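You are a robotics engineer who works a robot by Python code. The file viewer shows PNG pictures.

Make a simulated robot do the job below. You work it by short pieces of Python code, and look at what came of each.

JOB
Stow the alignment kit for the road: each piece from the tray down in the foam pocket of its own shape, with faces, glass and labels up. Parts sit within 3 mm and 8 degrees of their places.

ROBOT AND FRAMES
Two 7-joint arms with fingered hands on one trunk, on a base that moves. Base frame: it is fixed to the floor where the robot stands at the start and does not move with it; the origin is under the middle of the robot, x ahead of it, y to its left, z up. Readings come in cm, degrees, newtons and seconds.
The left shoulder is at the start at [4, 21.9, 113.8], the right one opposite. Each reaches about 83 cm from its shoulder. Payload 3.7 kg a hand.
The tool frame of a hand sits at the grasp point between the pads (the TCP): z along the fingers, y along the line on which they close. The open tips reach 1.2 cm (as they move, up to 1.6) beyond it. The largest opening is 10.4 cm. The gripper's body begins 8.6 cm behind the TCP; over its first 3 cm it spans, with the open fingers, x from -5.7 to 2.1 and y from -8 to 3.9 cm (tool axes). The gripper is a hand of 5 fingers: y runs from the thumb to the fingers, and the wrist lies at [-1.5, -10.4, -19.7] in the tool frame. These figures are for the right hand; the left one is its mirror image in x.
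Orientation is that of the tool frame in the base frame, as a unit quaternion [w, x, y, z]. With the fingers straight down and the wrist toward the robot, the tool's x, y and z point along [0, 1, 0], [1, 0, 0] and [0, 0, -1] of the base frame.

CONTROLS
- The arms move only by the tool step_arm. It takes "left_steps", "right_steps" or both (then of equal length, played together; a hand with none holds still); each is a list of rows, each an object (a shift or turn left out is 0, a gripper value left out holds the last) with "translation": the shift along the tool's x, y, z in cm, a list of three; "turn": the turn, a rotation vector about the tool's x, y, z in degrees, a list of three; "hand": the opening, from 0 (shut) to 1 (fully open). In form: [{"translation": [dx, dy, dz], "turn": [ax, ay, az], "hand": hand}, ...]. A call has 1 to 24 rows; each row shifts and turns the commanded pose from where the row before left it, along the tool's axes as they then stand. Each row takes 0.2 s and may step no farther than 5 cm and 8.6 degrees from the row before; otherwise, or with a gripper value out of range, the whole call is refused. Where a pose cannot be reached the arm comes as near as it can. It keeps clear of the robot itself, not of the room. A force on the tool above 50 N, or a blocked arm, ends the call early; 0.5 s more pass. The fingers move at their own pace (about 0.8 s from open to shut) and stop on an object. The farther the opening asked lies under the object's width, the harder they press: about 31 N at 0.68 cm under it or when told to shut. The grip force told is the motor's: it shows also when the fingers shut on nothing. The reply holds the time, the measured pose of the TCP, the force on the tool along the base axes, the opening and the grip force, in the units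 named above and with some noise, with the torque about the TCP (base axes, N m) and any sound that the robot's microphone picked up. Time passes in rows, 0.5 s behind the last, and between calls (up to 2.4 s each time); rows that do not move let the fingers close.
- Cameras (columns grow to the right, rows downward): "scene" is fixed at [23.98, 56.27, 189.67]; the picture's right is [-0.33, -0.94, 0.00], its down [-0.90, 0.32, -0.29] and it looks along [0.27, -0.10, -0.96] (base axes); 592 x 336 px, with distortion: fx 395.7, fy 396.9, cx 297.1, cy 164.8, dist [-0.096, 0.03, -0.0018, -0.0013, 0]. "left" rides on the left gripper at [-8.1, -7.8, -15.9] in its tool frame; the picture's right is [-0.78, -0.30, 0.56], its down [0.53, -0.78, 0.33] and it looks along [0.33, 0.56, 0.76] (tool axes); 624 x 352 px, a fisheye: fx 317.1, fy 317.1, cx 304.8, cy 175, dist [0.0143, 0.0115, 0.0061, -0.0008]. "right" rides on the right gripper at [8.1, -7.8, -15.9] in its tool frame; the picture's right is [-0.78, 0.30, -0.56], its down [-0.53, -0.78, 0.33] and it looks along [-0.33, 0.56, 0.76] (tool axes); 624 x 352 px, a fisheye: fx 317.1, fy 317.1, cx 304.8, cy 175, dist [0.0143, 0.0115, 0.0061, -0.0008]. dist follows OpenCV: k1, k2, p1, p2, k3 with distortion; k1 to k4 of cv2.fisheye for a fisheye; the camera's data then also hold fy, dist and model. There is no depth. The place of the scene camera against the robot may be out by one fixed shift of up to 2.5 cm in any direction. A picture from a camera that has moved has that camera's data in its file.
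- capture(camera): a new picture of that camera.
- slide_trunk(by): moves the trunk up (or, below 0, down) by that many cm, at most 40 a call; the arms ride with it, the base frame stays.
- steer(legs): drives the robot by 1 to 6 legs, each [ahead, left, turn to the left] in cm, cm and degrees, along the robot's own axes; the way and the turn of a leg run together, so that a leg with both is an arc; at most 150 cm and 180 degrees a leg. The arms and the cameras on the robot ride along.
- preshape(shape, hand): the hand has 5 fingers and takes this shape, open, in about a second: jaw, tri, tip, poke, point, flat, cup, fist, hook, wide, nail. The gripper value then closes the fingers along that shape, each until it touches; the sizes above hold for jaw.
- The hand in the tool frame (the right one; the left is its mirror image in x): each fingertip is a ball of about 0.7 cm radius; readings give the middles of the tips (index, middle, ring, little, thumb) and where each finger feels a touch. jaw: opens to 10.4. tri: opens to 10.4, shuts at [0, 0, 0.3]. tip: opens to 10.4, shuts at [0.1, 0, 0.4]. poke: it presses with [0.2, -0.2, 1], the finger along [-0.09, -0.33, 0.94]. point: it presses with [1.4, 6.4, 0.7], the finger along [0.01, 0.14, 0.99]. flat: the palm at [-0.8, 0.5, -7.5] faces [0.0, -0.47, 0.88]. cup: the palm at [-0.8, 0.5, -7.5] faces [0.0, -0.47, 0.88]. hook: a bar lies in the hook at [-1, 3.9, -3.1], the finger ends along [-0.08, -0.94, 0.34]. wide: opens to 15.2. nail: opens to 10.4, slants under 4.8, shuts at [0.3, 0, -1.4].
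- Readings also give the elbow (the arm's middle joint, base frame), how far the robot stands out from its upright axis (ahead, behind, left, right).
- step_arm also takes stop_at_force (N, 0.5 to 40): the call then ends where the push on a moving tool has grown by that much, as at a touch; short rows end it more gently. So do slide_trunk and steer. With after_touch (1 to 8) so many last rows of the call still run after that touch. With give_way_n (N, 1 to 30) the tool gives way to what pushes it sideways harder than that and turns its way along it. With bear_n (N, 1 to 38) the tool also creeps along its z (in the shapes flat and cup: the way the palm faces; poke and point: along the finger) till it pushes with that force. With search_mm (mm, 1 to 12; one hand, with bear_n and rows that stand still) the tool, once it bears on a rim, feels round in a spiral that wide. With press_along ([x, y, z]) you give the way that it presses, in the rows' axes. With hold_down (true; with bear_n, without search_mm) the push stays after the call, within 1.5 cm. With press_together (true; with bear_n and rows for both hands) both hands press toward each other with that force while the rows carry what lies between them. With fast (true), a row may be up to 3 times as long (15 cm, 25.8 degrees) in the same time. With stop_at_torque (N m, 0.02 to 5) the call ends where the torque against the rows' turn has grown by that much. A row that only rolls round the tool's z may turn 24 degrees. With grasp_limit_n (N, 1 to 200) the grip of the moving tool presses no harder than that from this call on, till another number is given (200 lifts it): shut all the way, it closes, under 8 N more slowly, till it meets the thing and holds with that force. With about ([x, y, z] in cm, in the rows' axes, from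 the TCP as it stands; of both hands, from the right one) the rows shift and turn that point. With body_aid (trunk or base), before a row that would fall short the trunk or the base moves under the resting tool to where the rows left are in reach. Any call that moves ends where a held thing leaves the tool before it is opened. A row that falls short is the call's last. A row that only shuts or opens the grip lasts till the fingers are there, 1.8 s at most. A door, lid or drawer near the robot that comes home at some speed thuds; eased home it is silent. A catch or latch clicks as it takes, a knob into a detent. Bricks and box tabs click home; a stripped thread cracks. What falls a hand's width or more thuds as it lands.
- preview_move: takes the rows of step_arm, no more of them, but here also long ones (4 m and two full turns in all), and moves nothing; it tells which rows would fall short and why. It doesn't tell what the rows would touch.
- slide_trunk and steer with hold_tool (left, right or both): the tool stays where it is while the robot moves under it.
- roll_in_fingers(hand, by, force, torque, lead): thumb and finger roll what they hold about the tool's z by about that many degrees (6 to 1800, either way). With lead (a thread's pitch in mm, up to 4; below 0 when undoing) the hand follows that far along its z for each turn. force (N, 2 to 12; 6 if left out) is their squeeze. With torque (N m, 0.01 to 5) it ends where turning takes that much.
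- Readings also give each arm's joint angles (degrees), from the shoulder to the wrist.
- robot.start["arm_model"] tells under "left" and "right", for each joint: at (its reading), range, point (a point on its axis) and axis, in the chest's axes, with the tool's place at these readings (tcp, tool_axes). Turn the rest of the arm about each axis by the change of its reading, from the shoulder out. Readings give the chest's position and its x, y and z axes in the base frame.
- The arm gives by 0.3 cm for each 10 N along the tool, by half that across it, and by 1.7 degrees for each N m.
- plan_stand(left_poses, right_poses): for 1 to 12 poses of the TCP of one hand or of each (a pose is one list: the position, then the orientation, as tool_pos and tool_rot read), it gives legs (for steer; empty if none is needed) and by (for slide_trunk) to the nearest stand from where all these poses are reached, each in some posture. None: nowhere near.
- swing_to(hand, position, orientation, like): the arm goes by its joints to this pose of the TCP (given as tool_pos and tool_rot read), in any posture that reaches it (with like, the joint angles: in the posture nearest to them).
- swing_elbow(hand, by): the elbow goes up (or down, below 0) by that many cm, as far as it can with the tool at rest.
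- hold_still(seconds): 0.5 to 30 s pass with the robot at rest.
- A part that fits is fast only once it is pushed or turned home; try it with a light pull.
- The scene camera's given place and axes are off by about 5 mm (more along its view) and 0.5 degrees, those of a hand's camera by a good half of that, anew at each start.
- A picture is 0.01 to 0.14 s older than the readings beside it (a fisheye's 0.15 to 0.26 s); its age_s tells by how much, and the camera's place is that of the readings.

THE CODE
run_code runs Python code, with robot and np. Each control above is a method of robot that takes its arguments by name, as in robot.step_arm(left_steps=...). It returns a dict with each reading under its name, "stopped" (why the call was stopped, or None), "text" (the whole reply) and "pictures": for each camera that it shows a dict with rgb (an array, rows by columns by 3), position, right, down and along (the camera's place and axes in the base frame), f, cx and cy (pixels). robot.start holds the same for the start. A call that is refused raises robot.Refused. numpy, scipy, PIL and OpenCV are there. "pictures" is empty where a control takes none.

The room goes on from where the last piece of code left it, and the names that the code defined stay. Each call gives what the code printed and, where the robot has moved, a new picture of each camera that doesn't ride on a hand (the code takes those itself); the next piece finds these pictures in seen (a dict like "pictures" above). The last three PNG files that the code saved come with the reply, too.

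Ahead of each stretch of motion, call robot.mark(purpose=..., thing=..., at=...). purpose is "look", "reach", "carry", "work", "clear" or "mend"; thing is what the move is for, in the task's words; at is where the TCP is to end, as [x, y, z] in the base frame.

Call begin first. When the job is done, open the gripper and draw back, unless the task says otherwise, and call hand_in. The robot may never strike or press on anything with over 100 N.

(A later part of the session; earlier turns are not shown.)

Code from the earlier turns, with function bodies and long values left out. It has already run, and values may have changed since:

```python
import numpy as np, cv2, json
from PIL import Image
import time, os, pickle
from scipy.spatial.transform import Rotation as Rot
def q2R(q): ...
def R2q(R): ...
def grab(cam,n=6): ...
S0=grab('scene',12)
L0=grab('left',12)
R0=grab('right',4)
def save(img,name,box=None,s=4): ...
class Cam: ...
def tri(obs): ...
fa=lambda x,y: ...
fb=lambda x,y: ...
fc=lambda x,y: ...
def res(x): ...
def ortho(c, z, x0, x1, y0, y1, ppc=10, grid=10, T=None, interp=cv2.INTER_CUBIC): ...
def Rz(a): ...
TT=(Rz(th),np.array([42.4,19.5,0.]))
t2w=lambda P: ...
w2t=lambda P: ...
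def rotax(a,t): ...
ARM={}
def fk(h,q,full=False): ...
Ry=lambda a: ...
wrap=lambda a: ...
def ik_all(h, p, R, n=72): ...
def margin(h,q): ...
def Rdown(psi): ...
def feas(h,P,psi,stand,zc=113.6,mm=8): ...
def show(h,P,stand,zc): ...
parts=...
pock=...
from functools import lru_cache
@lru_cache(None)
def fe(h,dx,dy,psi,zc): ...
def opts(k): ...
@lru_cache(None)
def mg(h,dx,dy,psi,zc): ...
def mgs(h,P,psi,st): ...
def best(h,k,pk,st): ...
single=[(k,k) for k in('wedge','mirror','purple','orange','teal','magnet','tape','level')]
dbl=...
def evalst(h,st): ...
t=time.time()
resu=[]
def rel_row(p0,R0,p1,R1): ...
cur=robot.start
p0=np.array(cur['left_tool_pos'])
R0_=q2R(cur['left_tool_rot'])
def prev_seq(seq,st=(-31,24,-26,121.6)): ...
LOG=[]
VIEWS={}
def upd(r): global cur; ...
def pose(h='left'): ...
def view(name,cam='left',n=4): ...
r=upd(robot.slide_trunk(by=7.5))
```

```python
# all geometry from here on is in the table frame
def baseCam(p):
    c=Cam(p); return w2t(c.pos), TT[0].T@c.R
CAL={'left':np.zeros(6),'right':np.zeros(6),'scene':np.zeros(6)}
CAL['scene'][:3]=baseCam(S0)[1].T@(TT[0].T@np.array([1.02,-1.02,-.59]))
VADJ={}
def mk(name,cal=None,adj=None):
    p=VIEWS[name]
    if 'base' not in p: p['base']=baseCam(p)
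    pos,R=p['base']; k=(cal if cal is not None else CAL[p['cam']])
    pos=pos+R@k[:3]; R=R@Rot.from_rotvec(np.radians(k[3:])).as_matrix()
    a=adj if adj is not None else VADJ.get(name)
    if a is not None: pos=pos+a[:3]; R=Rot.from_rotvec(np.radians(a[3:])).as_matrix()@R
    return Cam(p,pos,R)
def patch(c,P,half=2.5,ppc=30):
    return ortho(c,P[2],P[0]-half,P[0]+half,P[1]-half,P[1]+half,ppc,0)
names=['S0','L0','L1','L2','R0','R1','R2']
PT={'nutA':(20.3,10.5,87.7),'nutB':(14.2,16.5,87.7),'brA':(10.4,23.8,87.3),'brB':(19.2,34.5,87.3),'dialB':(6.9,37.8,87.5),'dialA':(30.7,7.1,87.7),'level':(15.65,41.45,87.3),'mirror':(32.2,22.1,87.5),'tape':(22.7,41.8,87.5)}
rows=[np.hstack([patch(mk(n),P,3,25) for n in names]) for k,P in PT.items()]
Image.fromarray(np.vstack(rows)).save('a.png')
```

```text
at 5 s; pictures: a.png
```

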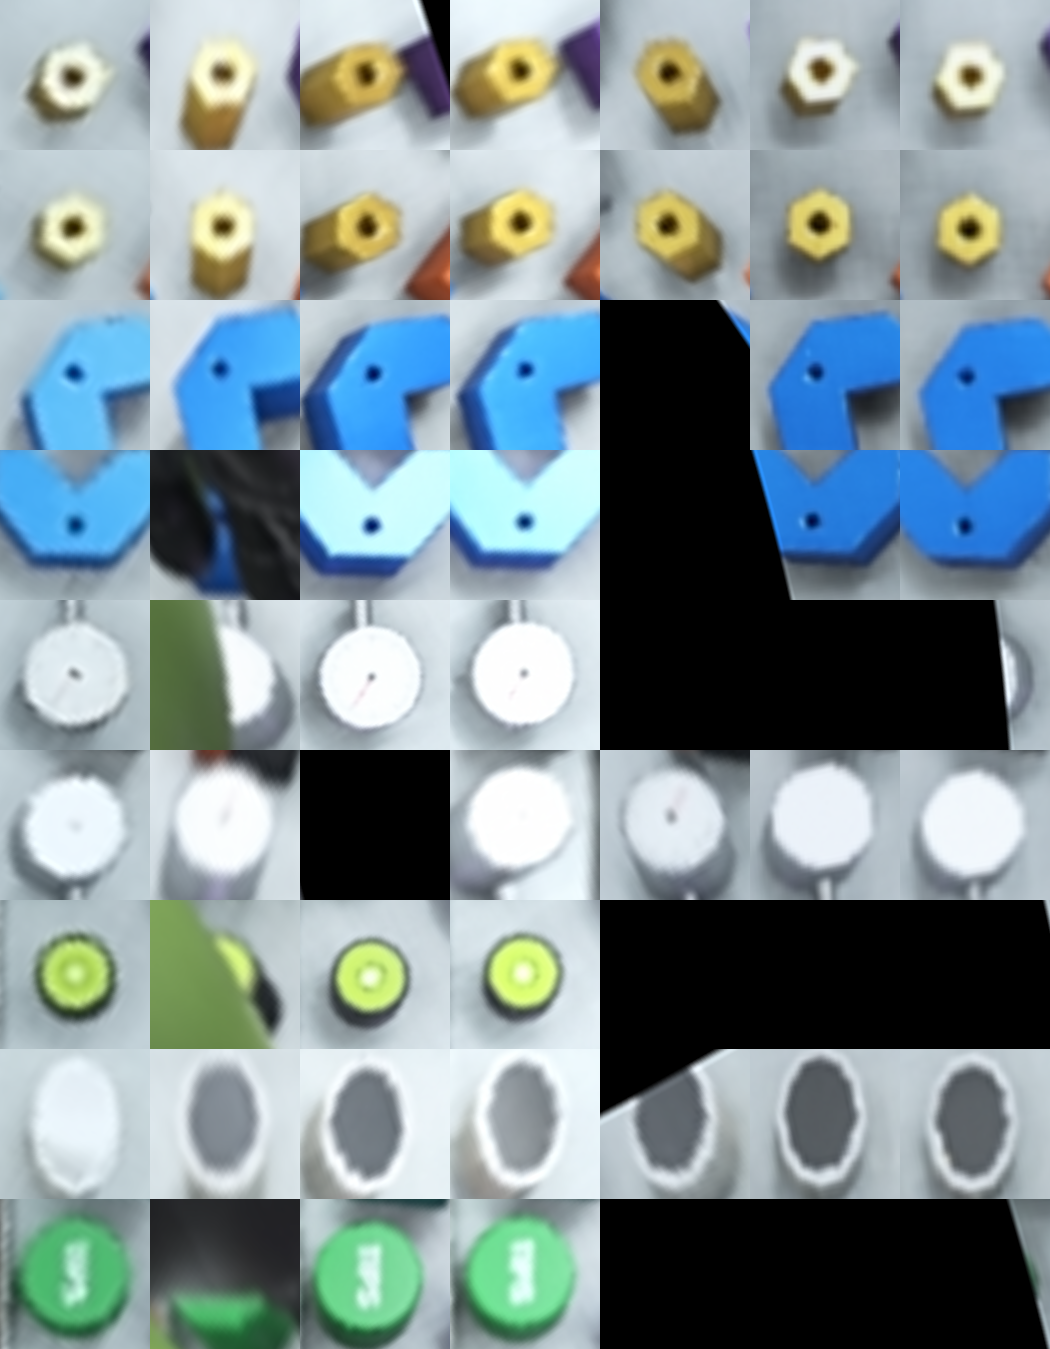

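```python
save(VIEWS['L1']['img'],'a.png',(295,20,545,245),6)
save(VIEWS['L1']['img'],'b.png',(230,160,490,352),5.5)
save(VIEWS['R1']['img'],'c.png',(0,50,250,330),5)
```

```text
at 5 s; pictures: a.png, b.png, c.png
```

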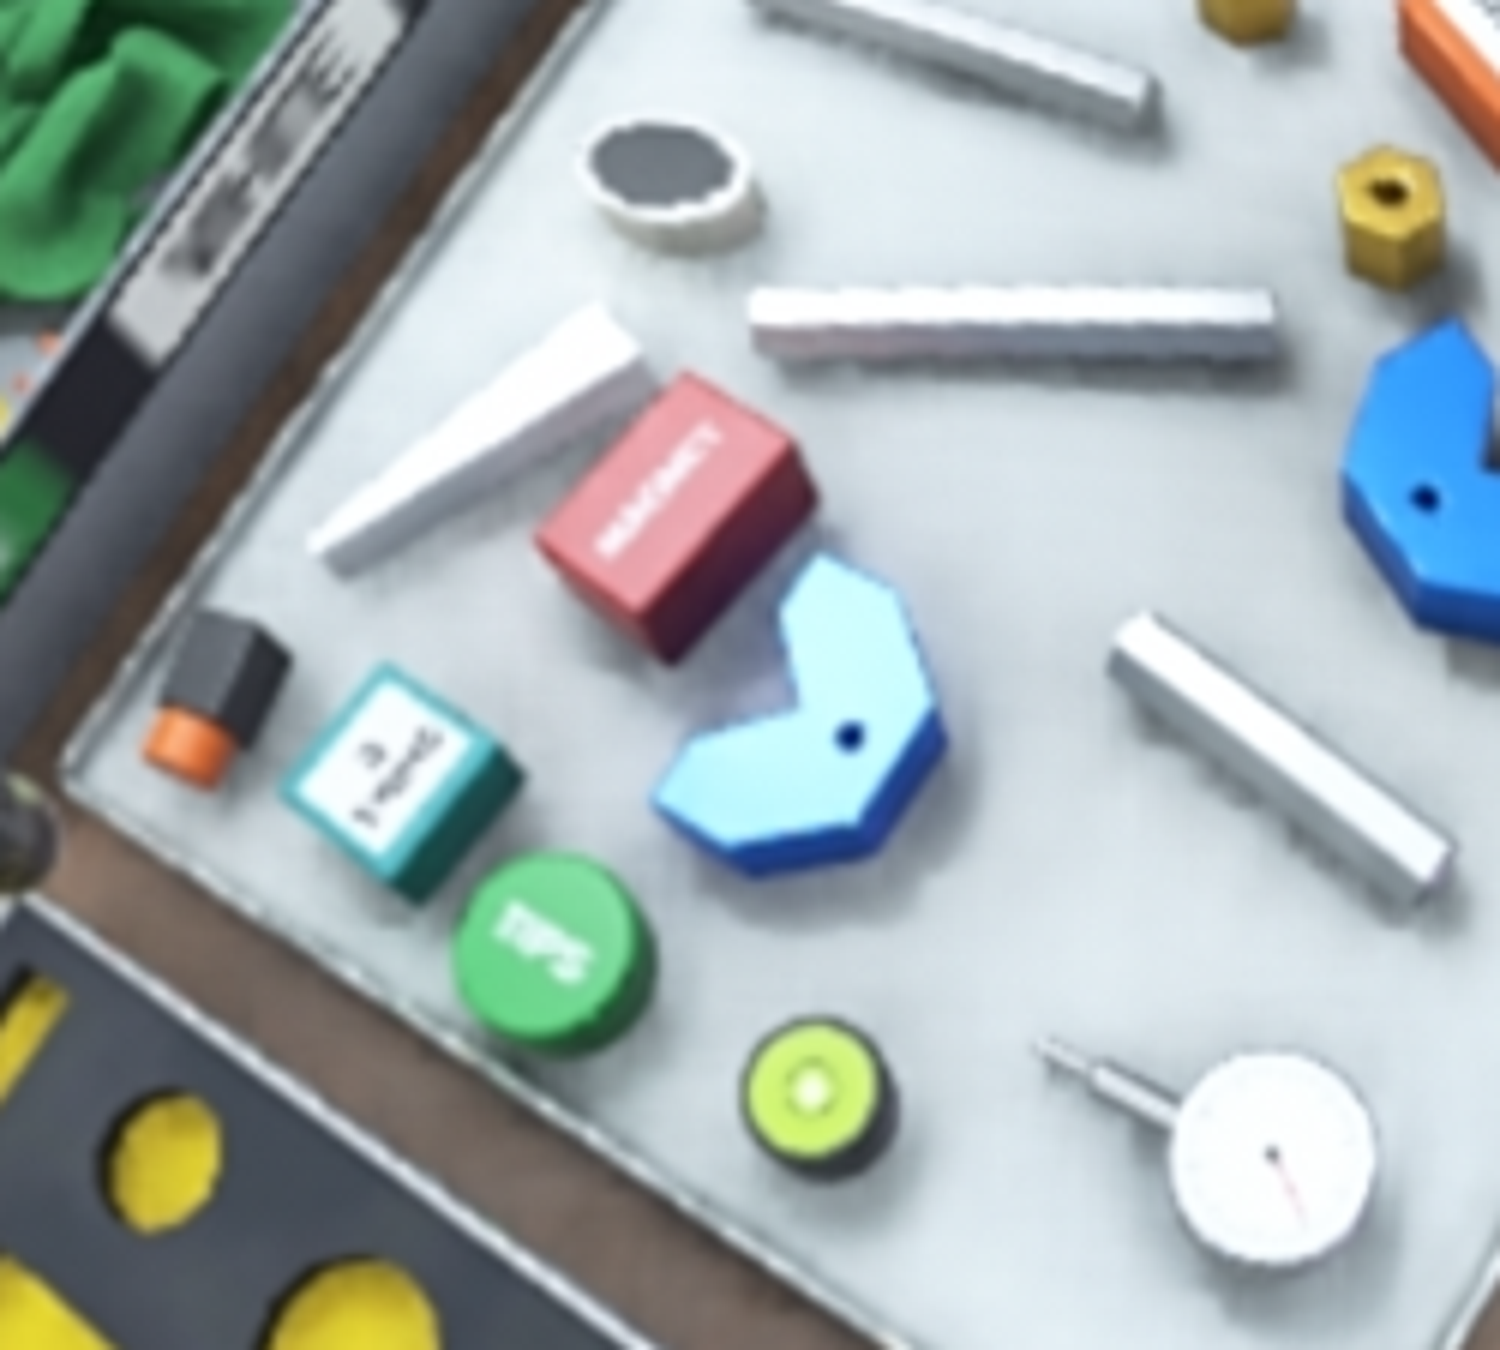

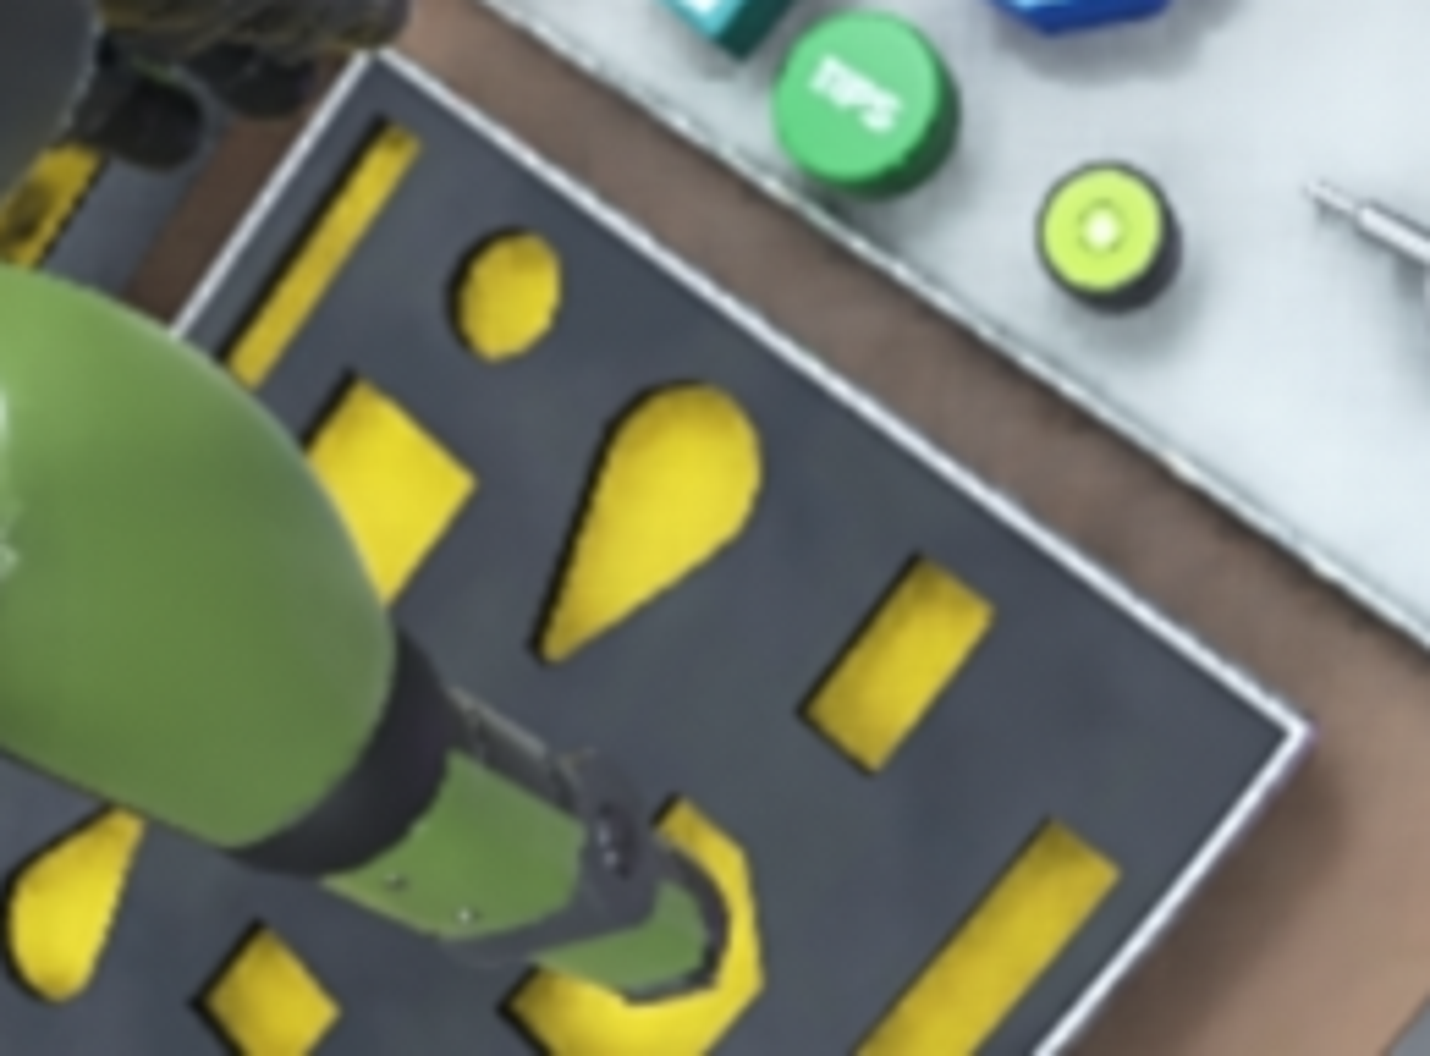

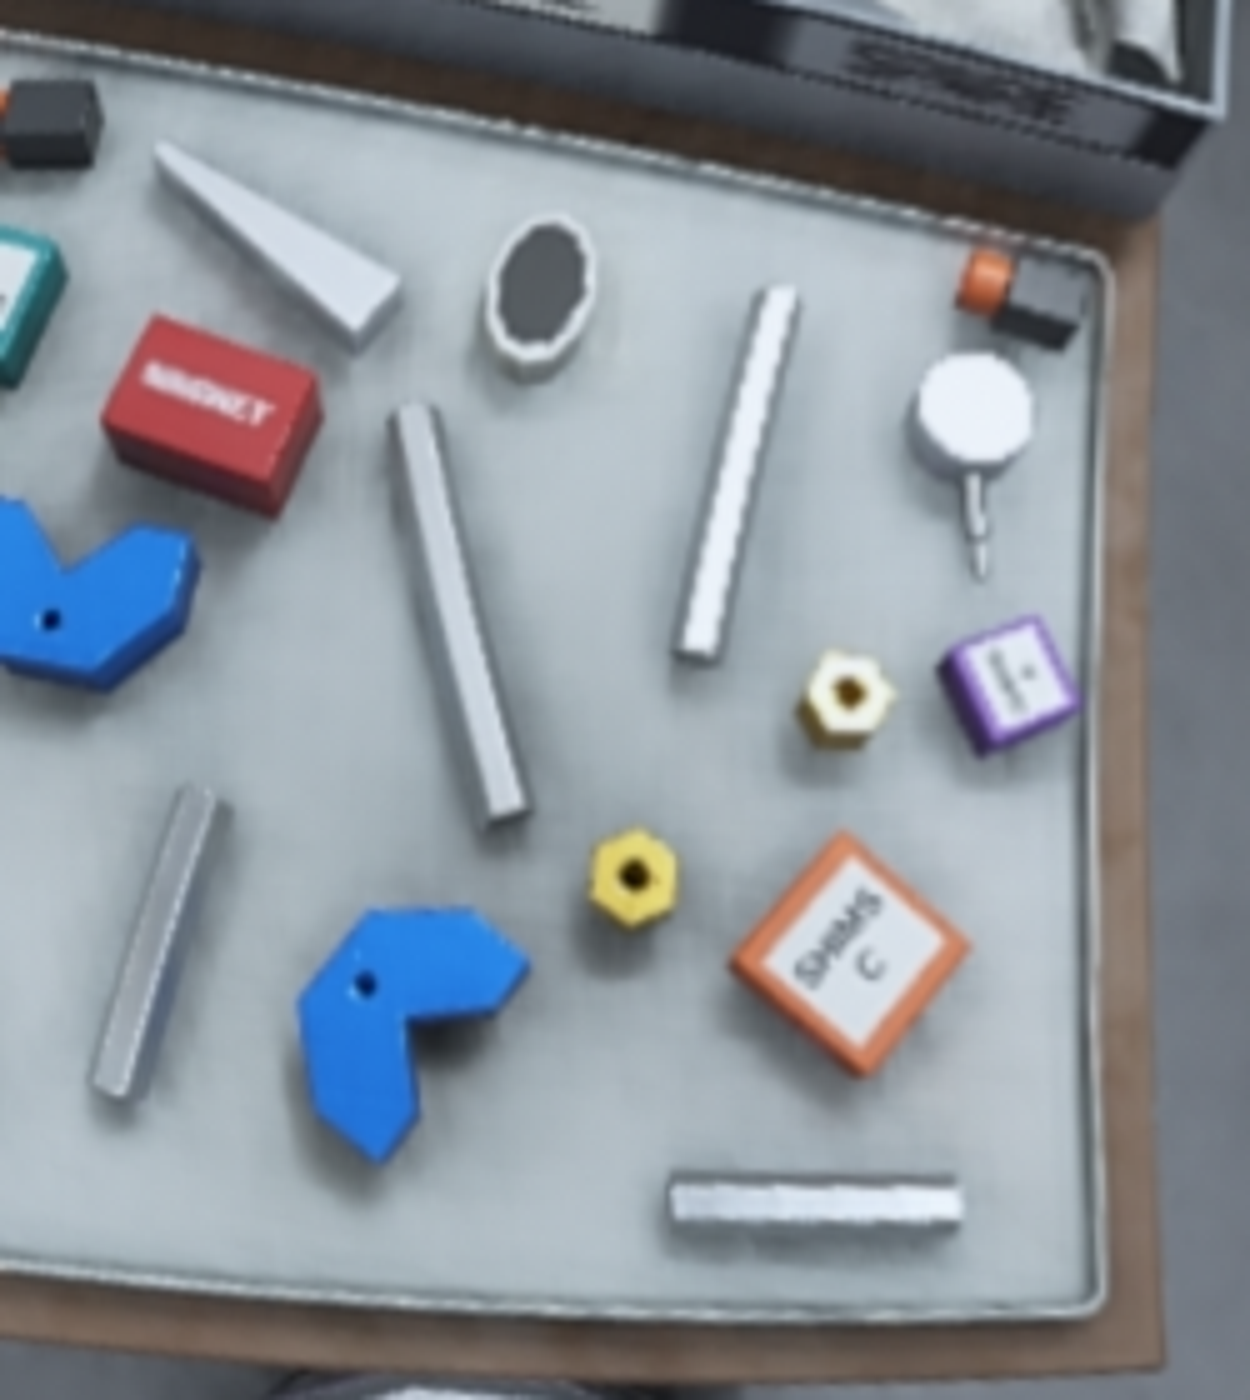

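```python
from scipy.ndimage import map_coordinates
import scipy.sparse as sp
PAR={}; PRI={}; OBJ={}
def setp(n,v,s):
    PAR[n]=float(v); PRI[n]=(float(v),s)
def circ(a,b,n=24,ph=0): t=np.arange(n)*2*np.pi/n+ph; return np.c_[a*np.cos(t),b*np.sin(t)]
def rect(l,w): return np.array([[l,w],[-l,w],[-l,-w],[l,-w]])/2
def prism(poly,z0,z1): n=len(poly); return np.vstack([np.c_[poly,np.full(n,z0)],np.c_[poly,np.full(n,z1)]])
def xprism(poly,x0,x1,zc): v=prism(poly,x0,x1); return np.c_[v[:,2],v[:,0],v[:,1]+zc]
def tear(r,L,rt):
    a=np.arccos((r-rt)/L); t=np.linspace(a,2*np.pi-a,17); return np.vstack([[[L+rt*np.cos(a),rt*np.sin(a)]],np.c_[r*np.cos(t),r*np.sin(t)],[[L+rt*np.cos(a),-rt*np.sin(a)]]])
def shape(kind,d):
    # list of (verts, smooth, solid); all are prisms with 2n vertices
    if kind=='box': return [(prism(rect(d['l'],d['w']),0,d['h']),0,1)]
    if kind=='lbox': return [(prism(rect(d['l'],d['l']),0,d['h']),0,1),(prism(rect(d['lab'],d['lab']),d['h'],d['h']+.01),0,0)]
    if kind=='cyl': return [(prism(circ(d['r'],d['r']),0,d['h']),1,1)]
    if kind=='level': return [(prism(circ(d['r'],d['r']),0,d['h']),1,1),(prism(circ(d['ri'],d['ri']),d['h'],d['h']+.01),1,0)]
    if kind=='mirror': return [(prism(circ(d['a'],d['b']),0,d['h']),1,1),(prism(circ(d['ai'],d['bi']),d['h'],d['h']+.01),1,0)]
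    if kind=='nut': return [(prism(circ(d['r'],d['r'],6),0,d['h']),0,1),(prism(circ(d['ri'],d['ri'],12),d['h'],d['h']+.01),1,0)]
    if kind=='rod': return [(xprism(circ(d['r'],d['r'],6),-d['l']/2,d['l']/2,d['r']*.866),0,1)]
    if kind=='wedge': return [(prism(np.array([[d['l'],d['wt']],[-d['l'],d['wb']],[-d['l'],-d['wb']],[d['l'],-d['wt']]])/2,0,d['h']),0,1)]
    if kind=='br':
        D,W=d['D']/2,d['W']/2
        return [(prism(np.array([[d['xn'],0],[D,d['wn']],[D,W],[d['xs'],W],[-D,d['wb']],[-D,-d['wb']],[d['xs'],-W],[D,-W],[D,-d['wn']]]),0,d['h']),0,1),(prism(circ(d['ri'],d['ri'],8)+[d['xh'],0],d['h'],d['h']+.01),1,0)]
    if kind=='plug':
        L=d['l']/2; return [(prism(rect(d['lb'],d['w'])+[-L+d['lb']/2,0],0,d['h']),0,1),(xprism(circ(d['r'],d['r'],16),-L+d['lb'],L,d['h']/2),1,1)]
    if kind=='dial': return [(prism(circ(d['r'],d['r']),0,d['h']),1,1),(xprism(circ(d['rs'],d['rs'],10),d['r']-.05,d['l1'],d['zs']),1,1),(xprism(circ(d['rt'],d['rt'],8),d['l1'],d['l2'],d['zs']),1,1)]
    if kind=='p_rect': P=rect(d['l'],d['w'])
    if kind=='p_circ': P=circ(d['r'],d['r'])
    if kind=='p_ell': P=circ(d['a'],d['b'])
    if kind=='p_hex': P=circ(d['r'],d['r'],6)
    if kind=='p_wedge': P=np.array([[d['l'],d['wt']],[-d['l'],d['wb']],[-d['l'],-d['wb']],[d['l'],-d['wt']]])/2
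    if kind=='p_br': D,W=d['D']/2,d['W']/2; P=np.array([[D,W],[d['xs'],W],[-D,d['wb']],[-D,-d['wb']],[d['xs'],-W],[D,-W]])
    if kind=='p_dial': P=tear(d['r'],d['L'],d['rt'])
    return [(prism(P,0,d['h']),0,0)]
def addobj(name,kind,xyphi,dims,grp=None,z='tray.z',extra={}):
    grp=grp or name; m={}
    for k,v,s in zip(('x','y','phi'),xyphi,(.5,.5,5)): setp(name+'.'+k,v,s); m[k]=name+'.'+k
    m['z']=z
    for k,v in dims.items():
        if grp+'.'+k not in PAR: setp(grp+'.'+k,v,.3)
        m[k]=grp+'.'+k
    m.update(extra); OBJ[name]=dict(kind=kind,m=m)
def oframe(name,par=None):
    par=par or PAR; o=OBJ[name]; d={k:par[v] for k,v in o['m'].items()}
    R=Rz(np.radians(d['phi']))
    if 'rx' in d: R=R@Rot.from_rotvec(np.radians([d['rx'],d['ry'],0])).as_matrix()
    return np.array([d['x'],d['y'],d['z']]),R,d
def geom(name,par=None):
    t,R,d=oframe(name,par); return [(v@R.T+t,s,so) for v,s,so in shape(OBJ[name]['kind'],d)]
setp('tray.z',85.2,.6); setp('foam.z',85.8,.8); setp('foam.h',1.0,.5)
A=addobj
A('orange','lbox',(12.5,10,-37.5),dict(l=5.1,h=2.3,lab=3.7)); A('teal','lbox',(28.85,40.1,-6),dict(l=4.2,h=2.6,lab=3.1)); A('purple','lbox',(21.5,5.2,30),dict(l=3.4,h=2.5,lab=2.5))
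A('magnet','box',(26.2,31.2,81),dict(l=5.7,w=3.9,h=3.2)); A('tape','cyl',(22.65,41.7,0),dict(r=2.2,h=2.3)); A('level','level',(15.65,41.45,0),dict(r=1.55,h=2.,ri=1.3))
A('mirror','mirror',(32.2,22.1,-2),dict(a=2.7,b=1.7,h=2.1,ai=2.3,bi=1.35)); A('wedge','wedge',(32.5,31.5,65),dict(l=9.6,wb=2.5,wt=.6,h=1.8))
for n,p in(('nutA',(20.35,10.55,-84)),('nutB',(14.2,16.55,0))): A(n,'nut',p,dict(r=1.38,h=2.5,ri=.45),'nut')
for n,p,g,l in(('rodLA',(27.3,14.8,-5.8),'rodL',13),('rodLB',(21.3,22.85,22.2),'rodL',13),('rodSA',(5.15,11.1,90),'rodS',8.5),('rodSB',(10.8,30.15,-10.8),'rodS',8.5)): A(n,'rod',p,dict(r=.92,l=l),g)
for n,p in(('brA',(9.9,23.35,-124.5)),('brB',(20.15,34.45,-1.5))): A(n,'br',p,dict(D=4.6,W=7.1,xn=.3,wn=2.1,xs=0,wb=1.55,h=2.1,ri=.33,xh=-.95),'br')
for n,p in(('plugA',(35.7,5.9,88)),('plugB',(34.9,40.7,97.5))): A(n,'plug',p,dict(l=4.4,lb=2.9,w=2.3,h=2.3,r=1.1),'plug')
for n,p in(('dialA',(30.7,7.1,-174.5)),('dialB',(6.9,37.8,2))): A(n,'dial',p,dict(r=2.1,h=2.3,rs=.35,l1=4.,l2=5.4,zs=1.15,rt=.2),'dial')
def AP(n,kind,p,d,g=None): addobj('P'+n,kind,p,d,'P'+(g or n),'foam.z',{'h':'foam.h'})
AP('long1','p_rect',(33.85,79.3,90),dict(l=13.2,w=2.1),'long'); AP('long2','p_rect',(8.05,58.9,90),dict(l=13.2,w=2.1),'long')
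AP('short1','p_rect',(33.85,53.45,90),dict(l=8.7,w=2.1),'short'); AP('short2','p_rect',(8.05,78.5,90),dict(l=8.7,w=2.1),'short')
AP('wedge','p_wedge',(33.85,65.2,90),dict(l=10.1,wb=2.7,wt=.7))
AP('br1','p_br',(28.05,82.2,180),dict(D=4.75,W=7.2,xs=0,wb=1.7),'br'); AP('br2','p_br',(13.85,60.95,0),{k:0 for k in('D','W','xs','wb')},'br')
AP('dial1','p_dial',(28,74,-90),dict(r=2.27,L=5.6,rt=.3),'dial'); AP('dial2','p_dial',(20.9,51.65,90),dict(r=2.27,L=5.6,rt=.3),'dial')
AP('hex1','p_hex',(28,64.4,90),dict(r=1.55),'hex'); AP('hex2','p_hex',(13.85,76.3,90),dict(r=1.55),'hex')
AP('orange','p_rect',(27.95,57.7,0),dict(l=5.4,w=5.4)); AP('teal','p_rect',(13.85,83.2,0),dict(l=4.5,w=4.5)); AP('purple','p_rect',(21,69.7,0),dict(l=3.6,w=3.6))
AP('magnet','p_rect',(21.05,82.6,90),dict(l=6,w=4.1)); AP('level','p_circ',(27.9,50.85,0),dict(r=1.75)); AP('tape','p_circ',(21,62.6,0),dict(r=2.35))
AP('mirror','p_ell',(13.85,69.6,0),dict(a=2.85,b=1.85)); AP('plug1','p_rect',(21,75.5,0),dict(l=4.6,w=2.4),'plug'); AP('plug2','p_rect',(13.8,51.8,90),dict(l=4.6,w=2.4),'plug')
PARTS=[k for k in OBJ if k[0]!='P']; POCK=[k for k in OBJ if k[0]=='P']
def tris(v):
    n=len(v)//2; T=[]
    for i in range(n):
        j=(i+1)%n; T+=[(i,j,n+j),(i,n+j,n+i)]
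    for i in range(1,n-1): T+=[(0,i,i+1),(n,n+i,n+i+1)]
    return v[np.array(T)]
def hidden(c0,P,solids,eps=.12):
    D=P-c0; L=np.linalg.norm(D,axis=1); D=D/L[:,None]; hid=np.zeros(len(P),bool)
    for v in solids:
        ce=v.mean(0); rad=np.linalg.norm(v-ce,axis=1).max(); w=ce-c0; al=D@w
        idx=np.where((w@w-al**2<rad**2)&(al-rad<L))[0]
        if not len(idx): continue
        T=tris(v); e1=T[:,1]-T[:,0]; e2=T[:,2]-T[:,0]; s=c0-T[:,0]; nn=np.cross(e1,e2); q=np.cross(s,e1); pp=np.cross(e2,s)
        det=-(D[idx]@nn.T); det[np.abs(det)<1e-12]=1e-12
        u=(D[idx]@pp.T)/det; w_=(D[idx]@q.T)/det; t=(s*nn).sum(1)/det
        hid[idx]|=((u>=0)&(w_>=0)&(u+w_<=1)&(t>0)&(t<L[idx,None]-eps)).any(1)
    return hid
def samples(c,name,step=2.5):
    # visible edge samples: (piece, i, j, t)
    out=[]; G=geom(name); pk=name[0]=='P'
    for pi,(v,sm,so) in enumerate(G):
        n=len(v)//2; ax=v[n]-v[0]; ax/=np.linalg.norm(ax); E=[]
        nr=np.cross(np.roll(v[:n],-1,0)-v[:n],ax); nr/=np.linalg.norm(nr,axis=1,keepdims=True)
        vw=c.pos-(v[:n]+np.roll(v[:n],-1,0))/2; vw/=np.linalg.norm(vw,axis=1,keepdims=True); fc_=(nr*vw).sum(1); fr=fc_>0
        topv=(c.pos-v[n])@ax>0; botv=(c.pos-v[0])@ax<0
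        for i in range(n):
            j=(i+1)%n
            if pk: E.append((n+i,n+j) if fr[i] else (i,j))
            elif not so: E.append((n+i,n+j))
            else:
                if topv or fr[i]: E.append((n+i,n+j))
                if botv or fr[i]: E.append((i,j))
                if (fr[i]!=fr[i-1]) or (not sm and fr[i] and fr[i-1]): E.append((i,n+i))
        uv=c.proj(v)
        for i,j in E:
            l=np.linalg.norm(uv[i]-uv[j]); ring=abs(i-j)!=n and n>=8 and (sm or pk and n>10)
            if ring and l<6: ts=[.5]
            elif l<3: continue
            else: k=max(1,int((l-2.5)/step)); ts=.5+(np.arange(k)-(k-1)/2)*step/l
            out+=[(pi,i,j,t) for t in ts]
    if not out: return np.zeros((0,4))
    return np.array(out)
def spts(G,S):
    off=np.cumsum([0]+[len(g[0]) for g in G]); V=np.vstack([g[0] for g in G]); o=off[S[:,0].astype(int)]
    a=V[o+S[:,1].astype(int)]; b=V[o+S[:,2].astype(int)]; return a+(b-a)*S[:,3:4],(b-a)/np.linalg.norm(b-a,axis=1,keepdims=True)
from matplotlib.path import Path
```

```text
Traceback (most recent call last):
  File "code14", line 118, in <module>
    from matplotlib.path import Path
ModuleNotFoundError: No module named 'matplotlib'
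at 5 s; pictures: none, as the robot has not moved
```

```python
HP=np.array([(-40,490),(60,465),(140,475),(270,350),(385,250),(430,236),(480,245),(590,285),(613,315),(605,340),(570,365),(530,385),(480,385),(455,410),(510,425),(570,480),(610,545),(630,570),(695,600),(730,650),(720,685),(680,690),(610,662),(540,635),(430,585),(405,640),(380,704),(-40,704)],float)
def polymask(polys,shape=(352,624),dil=3):
    m=np.zeros(shape,np.uint8)
    for P in polys: cv2.fillPoly(m,[np.round(P).astype(np.int32)],1)
    return cv2.dilate(m,np.ones((2*dil+1,2*dil+1),np.uint8))>0
for n in('L0','L1','L2'): VIEWS[n]['mask']=polymask([HP/2])
for n in('R0','R1','R2'): VIEWS[n]['mask']=polymask([np.c_[1219-HP[:,0],HP[:,1]]/2],dil=4)
VIEWS['S0']['mask']=np.zeros((336,592),bool)
for n in names: VIEWS[n]['objs']=list(OBJ)
def measure(vn,objs,rng=2.,thr=5):
    c=mk(vn); p=VIEWS[vn]; img=p['img']; H,W=img.shape[:2]; out=[]
    solids=[g[0] for k in p['objs'] for g in geom(k) if g[2]]
    for k in objs:
        t,_,_=oframe(k); u=c.proj(t)
        if not(-90<u[0]<W+90 and -90<u[1]<H+90) or (t-c.pos)@c.R[:,2]<0: continue
        S=samples(c,k)
        if not len(S): continue
        P,T=spts(geom(k),S); uv=c.proj(P); ok=(uv[:,0]>4)&(uv[:,0]<W-5)&(uv[:,1]>4)&(uv[:,1]<H-5)
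        ok[ok]&=~p['mask'][np.round(uv[ok,1]).astype(int),np.round(uv[ok,0]).astype(int)]
        if ok.any(): ok[ok]&=~hidden(c.pos,P[ok],solids)
        if not ok.any(): continue
        S,P,T,uv=S[ok],P[ok],T[ok],uv[ok]; tg=c.proj(P+.02*T)-uv; tg/=np.linalg.norm(tg,axis=1,keepdims=True); nm=np.c_[-tg[:,1],tg[:,0]]
        s=np.arange(-rng-.75,rng+.76,.25); prof=0
        for o in(-1,0,1):
            Q=uv[:,None]+s[None,:,None]*nm[:,None]+o*tg[:,None]
            prof=prof+np.stack([map_coordinates(img[...,ch],[Q[...,1],Q[...,0]],order=1,mode='nearest') for ch in range(3)],-1)/3
        g=prof[:,4:]-prof[:,:-4]; lum=g@[.3,.59,.11]; g=np.sqrt(lum**2+.25*((g-lum[...,None])**2).sum(-1)); sc=s[2:-2]
        pk=(g[:,1:-1]>=g[:,:-2])&(g[:,1:-1]>=g[:,2:]); score=np.where(pk,g[:,1:-1]*np.exp(-.5*(sc[1:-1]/(rng*.8))**2),0); i=score.argmax(1)+1; ar=np.arange(len(i))
        g0,g1,g2=g[ar,i-1],g[ar,i],g[ar,i+1]; d=sc[i]+.25*.5*(g0-g2)/np.minimum(g0-2*g1+g2,-1e-6)
        ok=(score.max(1)>0)&(g1>thr)
        if ok.any(): out.append(dict(v=vn,k=k,S=S[ok],n=nm[ok],u=(uv+d[:,None]*nm)[ok],w=np.clip(g1[ok]/35,.15,1)))
    return out
CPRI={'left':np.array([.3]*3+[.3]*3),'right':np.array([.3]*3+[.3]*3),'scene':np.array([2.]*3+[.5]*3)}
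VSIG=np.array([.07]*3+[.1]*3)
def solve(M,free,views,cams,iters=2,sig=.5,vsig=None,verbose=False):
    idx={n:i for i,n in enumerate(free)}; N=len(free); vi={v:N+6*i for i,v in enumerate(views)}; N+=6*len(views); ci={v:N+6*i for i,v in enumerate(cams)}; N+=6*len(cams)
    for it in range(iters):
        H=np.zeros((N,N)); b=np.zeros(N); C={v:mk(v) for v in set(m['v'] for m in M)}; GD={}; allr=[]
        for k in set(m['k'] for m in M):
            GD[k]=(geom(k),[])
            for n in set(OBJ[k]['m'].values()):
                if n in idx:
                    PAR[n]+=1e-3; GD[k][1].append((idx[n],geom(k))); PAR[n]-=1e-3
        for m in M:
            c=C[m['v']]; G,D=GD[m['k']]; P,_=spts(G,m['S']); uv=c.proj(P); r=((uv-m['u'])*m['n']).sum(1); m['r']=r; allr.append(r)
            g=np.stack([((c.proj(P+1e-3*e)-uv)*m['n']).sum(1)/1e-3 for e in np.eye(3)],1); cols=[];J=[]
            for i,G1 in D: cols.append(i); J.append(((spts(G1,m['S'])[0]-P)*g).sum(1)/1e-3)
            Jr=-np.cross(P-c.pos,g)*np.pi/180
            if m['v'] in vi: cols+=list(range(vi[m['v']],vi[m['v']]+6)); J+=list(-g.T)+list(Jr.T)
            cn=VIEWS[m['v']]['cam']
            if cn in ci: cols+=list(range(ci[cn],ci[cn]+6)); J+=list((-g@c.R).T)+list((Jr@c.R).T)
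            if not cols: continue
            J=np.array(J).T; w=m['w']/(1+(r/sig)**2)/(sig*1.5)**2*m.get('ww',1)
            H[np.ix_(cols,cols)]+=J.T@(J*w[:,None]); b[cols]+=J.T@(r*w)
        for n,i in idx.items(): H[i,i]+=1/PRI[n][1]**2; b[i]+=(PAR[n]-PRI[n][0])/PRI[n][1]**2
        for v,i in vi.items():
            a=VADJ.setdefault(v,np.zeros(6)); s=VSIG if vsig is None else vsig; H[range(i,i+6),range(i,i+6)]+=1/s**2; b[i:i+6]+=a/s**2
        for v,i in ci.items(): s=CPRI[v]; H[range(i,i+6),range(i,i+6)]+=1/s**2; b[i:i+6]+=CAL[v]/s**2
        dx=-np.linalg.solve(H,b)
        for n,i in idx.items(): PAR[n]+=dx[i]
        for v,i in vi.items(): VADJ[v]=VADJ[v]+dx[i:i+6]
        for v,i in ci.items(): CAL[v]=CAL[v]+dx[i:i+6]
    allr=np.concatenate(allr); sd=np.sqrt(np.diag(np.linalg.inv(H)))
    global SD
    SD={n:sd[i] for n,i in idx.items()}; SD.update({v:sd[i:i+6] for v,i in {**vi,**ci}.items()})
    return len(allr),float(np.median(np.abs(allr)))
def draw(vn,objs=None,box=None,s=4):
    c=mk(vn); p=VIEWS[vn]; H,W=p['img'].shape[:2]; box=box or (0,0,W,H)
    im=np.array(Image.fromarray(np.clip(p['img'],0,255).astype(np.uint8)).crop(box).resize((int((box[2]-box[0])*s),int((box[3]-box[1])*s)),Image.BICUBIC))
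    solids=[g[0] for k in p['objs'] for g in geom(k) if g[2]]
    for k in objs or p['objs']:
        if (oframe(k)[0]-c.pos)@c.R[:,2]<0: continue
        S=samples(c,k,1.5)
        if not len(S): continue
        P,_=spts(geom(k),S); P=P[~hidden(c.pos,P,solids)]
        for u in (c.proj(P)+.5-box[:2])*s:
            if abs(u).max()<5000: cv2.circle(im,(int(u[0]*4),int(u[1]*4)),4,(255,0,255),-1,cv2.LINE_AA,2)
    return im
hv=[n for n in names if n!='S0']
posepar=[n for n in PAR if n.split('.')[1] in('x','y','phi') and n not in('tape.phi','level.phi','Ptape.phi','Plevel.phi')]
allpar=[n for n in PAR if n not in('tape.phi','level.phi','Ptape.phi','Plevel.phi')]
t=time.time()
for rng,fr in((3.5,['tray.z','foam.z','foam.h']),(3,['tray.z','foam.z','foam.h']),(2.5,allpar),(2,allpar),(1.5,allpar),(1.5,allpar)):
    M=sum([measure(v,VIEWS[v]['objs'],rng if v!='S0' else min(rng,1.5)) for v in names],[]); print(solve(M,fr,hv,['left','right','scene'],sig=rng/3),time.time()-t)
print(CAL); print({k:v for k,v in VADJ.items()})
def pp(pre=None):
    gs={}
    for n,v in PAR.items(): gs.setdefault(n.split('.')[0],[]).append('%s=%.2f'%(n.split('.')[1],v))
    for g,l in gs.items():
        if pre is None or g in pre: print(g,' '.join(l))
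pp(); print(SD['tray.z'],SD['left'],SD['orange.x'])
Image.fromarray(draw('L1',box=(230,0,624,352),s=4)).save('a.png'); Image.fromarray(draw('R1',box=(0,50,250,330),s=5)).save('b.png')
```

```text
(8381, 0.8139965436637715) 2.08426833152771
(8389, 0.6525116979398167) 4.168864011764526
(8324, 0.3277662739522616) 6.562647581100464
(8160, 0.2345601438333978) 8.57246208190918
(8047, 0.2090580004900086) 10.164483547210693
(8044, 0.19597869000352108) 11.558892250061035
{'left': array([-0.19, -0.18,  0.08, -0.06,  0.31,  0.35]), 'right': array([-0.03,  0.04,  0.36, -0.15, -0.04,  0.  ]), 'scene': array([ 0.88, -0.69,  0.53,  0.2 , -0.14,  0.05])}
{'L0': array([-0.01,  0.03, -0.03,  0.03,  0.07,  0.05]), 'L1': array([-0.  , -0.06,  0.01, -0.02, -0.11, -0.04]), 'L2': array([ 0.02,  0.02,  0.03, -0.01,  0.08, -0.05]), 'R0': array([-0.01, -0.01,  0.02,  0.04,  0.02,  0.06]), 'R1': array([-0.02, -0.01, -0.05, -0.01,  0.07, -0.06]), 'R2': array([ 0.04,  0.01,  0.02, -0.03, -0.07, -0.  ])}
tray z=85.37
foam z=86.99 h=0.73
orange x=12.54 y=10.00 phi=-37.72 l=5.11 h=2.18 lab=3.86
teal x=28.81 y=40.08 phi=-6.81 l=4.01 h=2.30 lab=3.17
purple x=21.37 y=5.28 phi=29.86 l=2.96 h=2.27 lab=2.75
magnet x=26.15 y=31.33 phi=79.35 l=5.66 w=3.63 h=2.96
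tape x=22.78 y=41.87 phi=0.00 r=2.12 h=2.07
level x=15.76 y=41.48 phi=0.00 r=1.62 h=1.66 ri=1.34
mirror x=32.33 y=22.03 phi=-1.48 a=2.78 b=1.33 h=1.89 ai=2.22 bi=1.38
wedge x=32.78 y=31.53 phi=64.23 l=9.91 wb=2.43 wt=0.61 h=1.77
nutA x=20.27 y=10.53 phi=-83.34
nut r=1.37 h=2.17 ri=0.40
nutB x=14.10 y=16.54 phi=-2.44
rodLA x=27.61 y=14.67 phi=-4.98
rodL r=0.91 l=12.96
rodLB x=21.65 y=22.81 phi=22.42
rodSA x=5.22 y=10.94 phi=90.74
rodS r=0.92 l=8.45
rodSB x=10.97 y=30.18 phi=-11.34
brA x=9.81 y=23.10 phi=-124.09
br D=4.37 W=6.95 xn=0.35 wn=1.80 xs=0.04 wb=1.59 h=2.24 ri=0.29 xh=-1.00
brB x=20.10 y=34.54 phi=-1.94
plugA x=36.04 y=5.58 phi=83.44
plug l=4.31 lb=2.93 w=2.06 h=2.09 r=1.00
plugB x=35.36 y=40.84 phi=99.77
dialA x=30.78 y=7.03 phi=-171.45
dial r=2.03 h=2.04 rs=0.17 l1=4.07 l2=5.56 zs=0.79 rt=0.02
dialB x=6.90 y=37.88 phi=2.79
Plong1 x=33.77 y=79.33 phi=89.83
Plong l=13.13 w=1.99
Plong2 x=7.87 y=58.92 phi=89.84
Pshort1 x=33.72 y=53.51 phi=89.99
Pshort l=8.62 w=1.98
Pshort2 x=7.91 y=78.45 phi=89.90
Pwedge x=33.75 y=65.25 phi=89.75 l=10.09 wb=2.59 wt=0.69
Pbr1 x=27.88 y=82.27 phi=179.68
Pbr D=4.57 W=7.16 xs=0.01 wb=1.63
Pbr2 x=13.68 y=61.03 phi=-0.08
Pdial1 x=27.86 y=74.00 phi=-89.91
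Pdial r=2.21 L=5.48 rt=0.40
Pdial2 x=20.84 y=51.76 phi=89.84
Phex1 x=27.85 y=64.43 phi=90.00
Phex r=1.47
Phex2 x=13.74 y=76.26 phi=90.00
Porange x=27.83 y=57.83 phi=-0.05 l=5.37 w=5.38
Pteal x=13.72 y=83.25 phi=-0.05 l=4.45 w=4.44
Ppurple x=20.87 y=69.73 phi=0.24 l=3.56 w=3.53
Pmagnet x=20.91 y=82.66 phi=89.82 l=5.95 w=3.95
Plevel x=27.81 y=50.98 phi=0.00 r=1.69
Ptape x=20.86 y=62.70 phi=0.00 r=2.29
Pmirror x=13.69 y=69.71 phi=-0.06 a=2.80 b=1.84
Pplug1 x=20.88 y=75.59 phi=-0.04
Pplug l=4.54 w=2.36
Pplug2 x=13.67 y=51.93 phi=89.93
0.21116012267222517 [0.14 0.12 0.17 0.1  0.09 0.1 ] 0.0908578525672887
at 5 s; pictures: a.png, b.png
```

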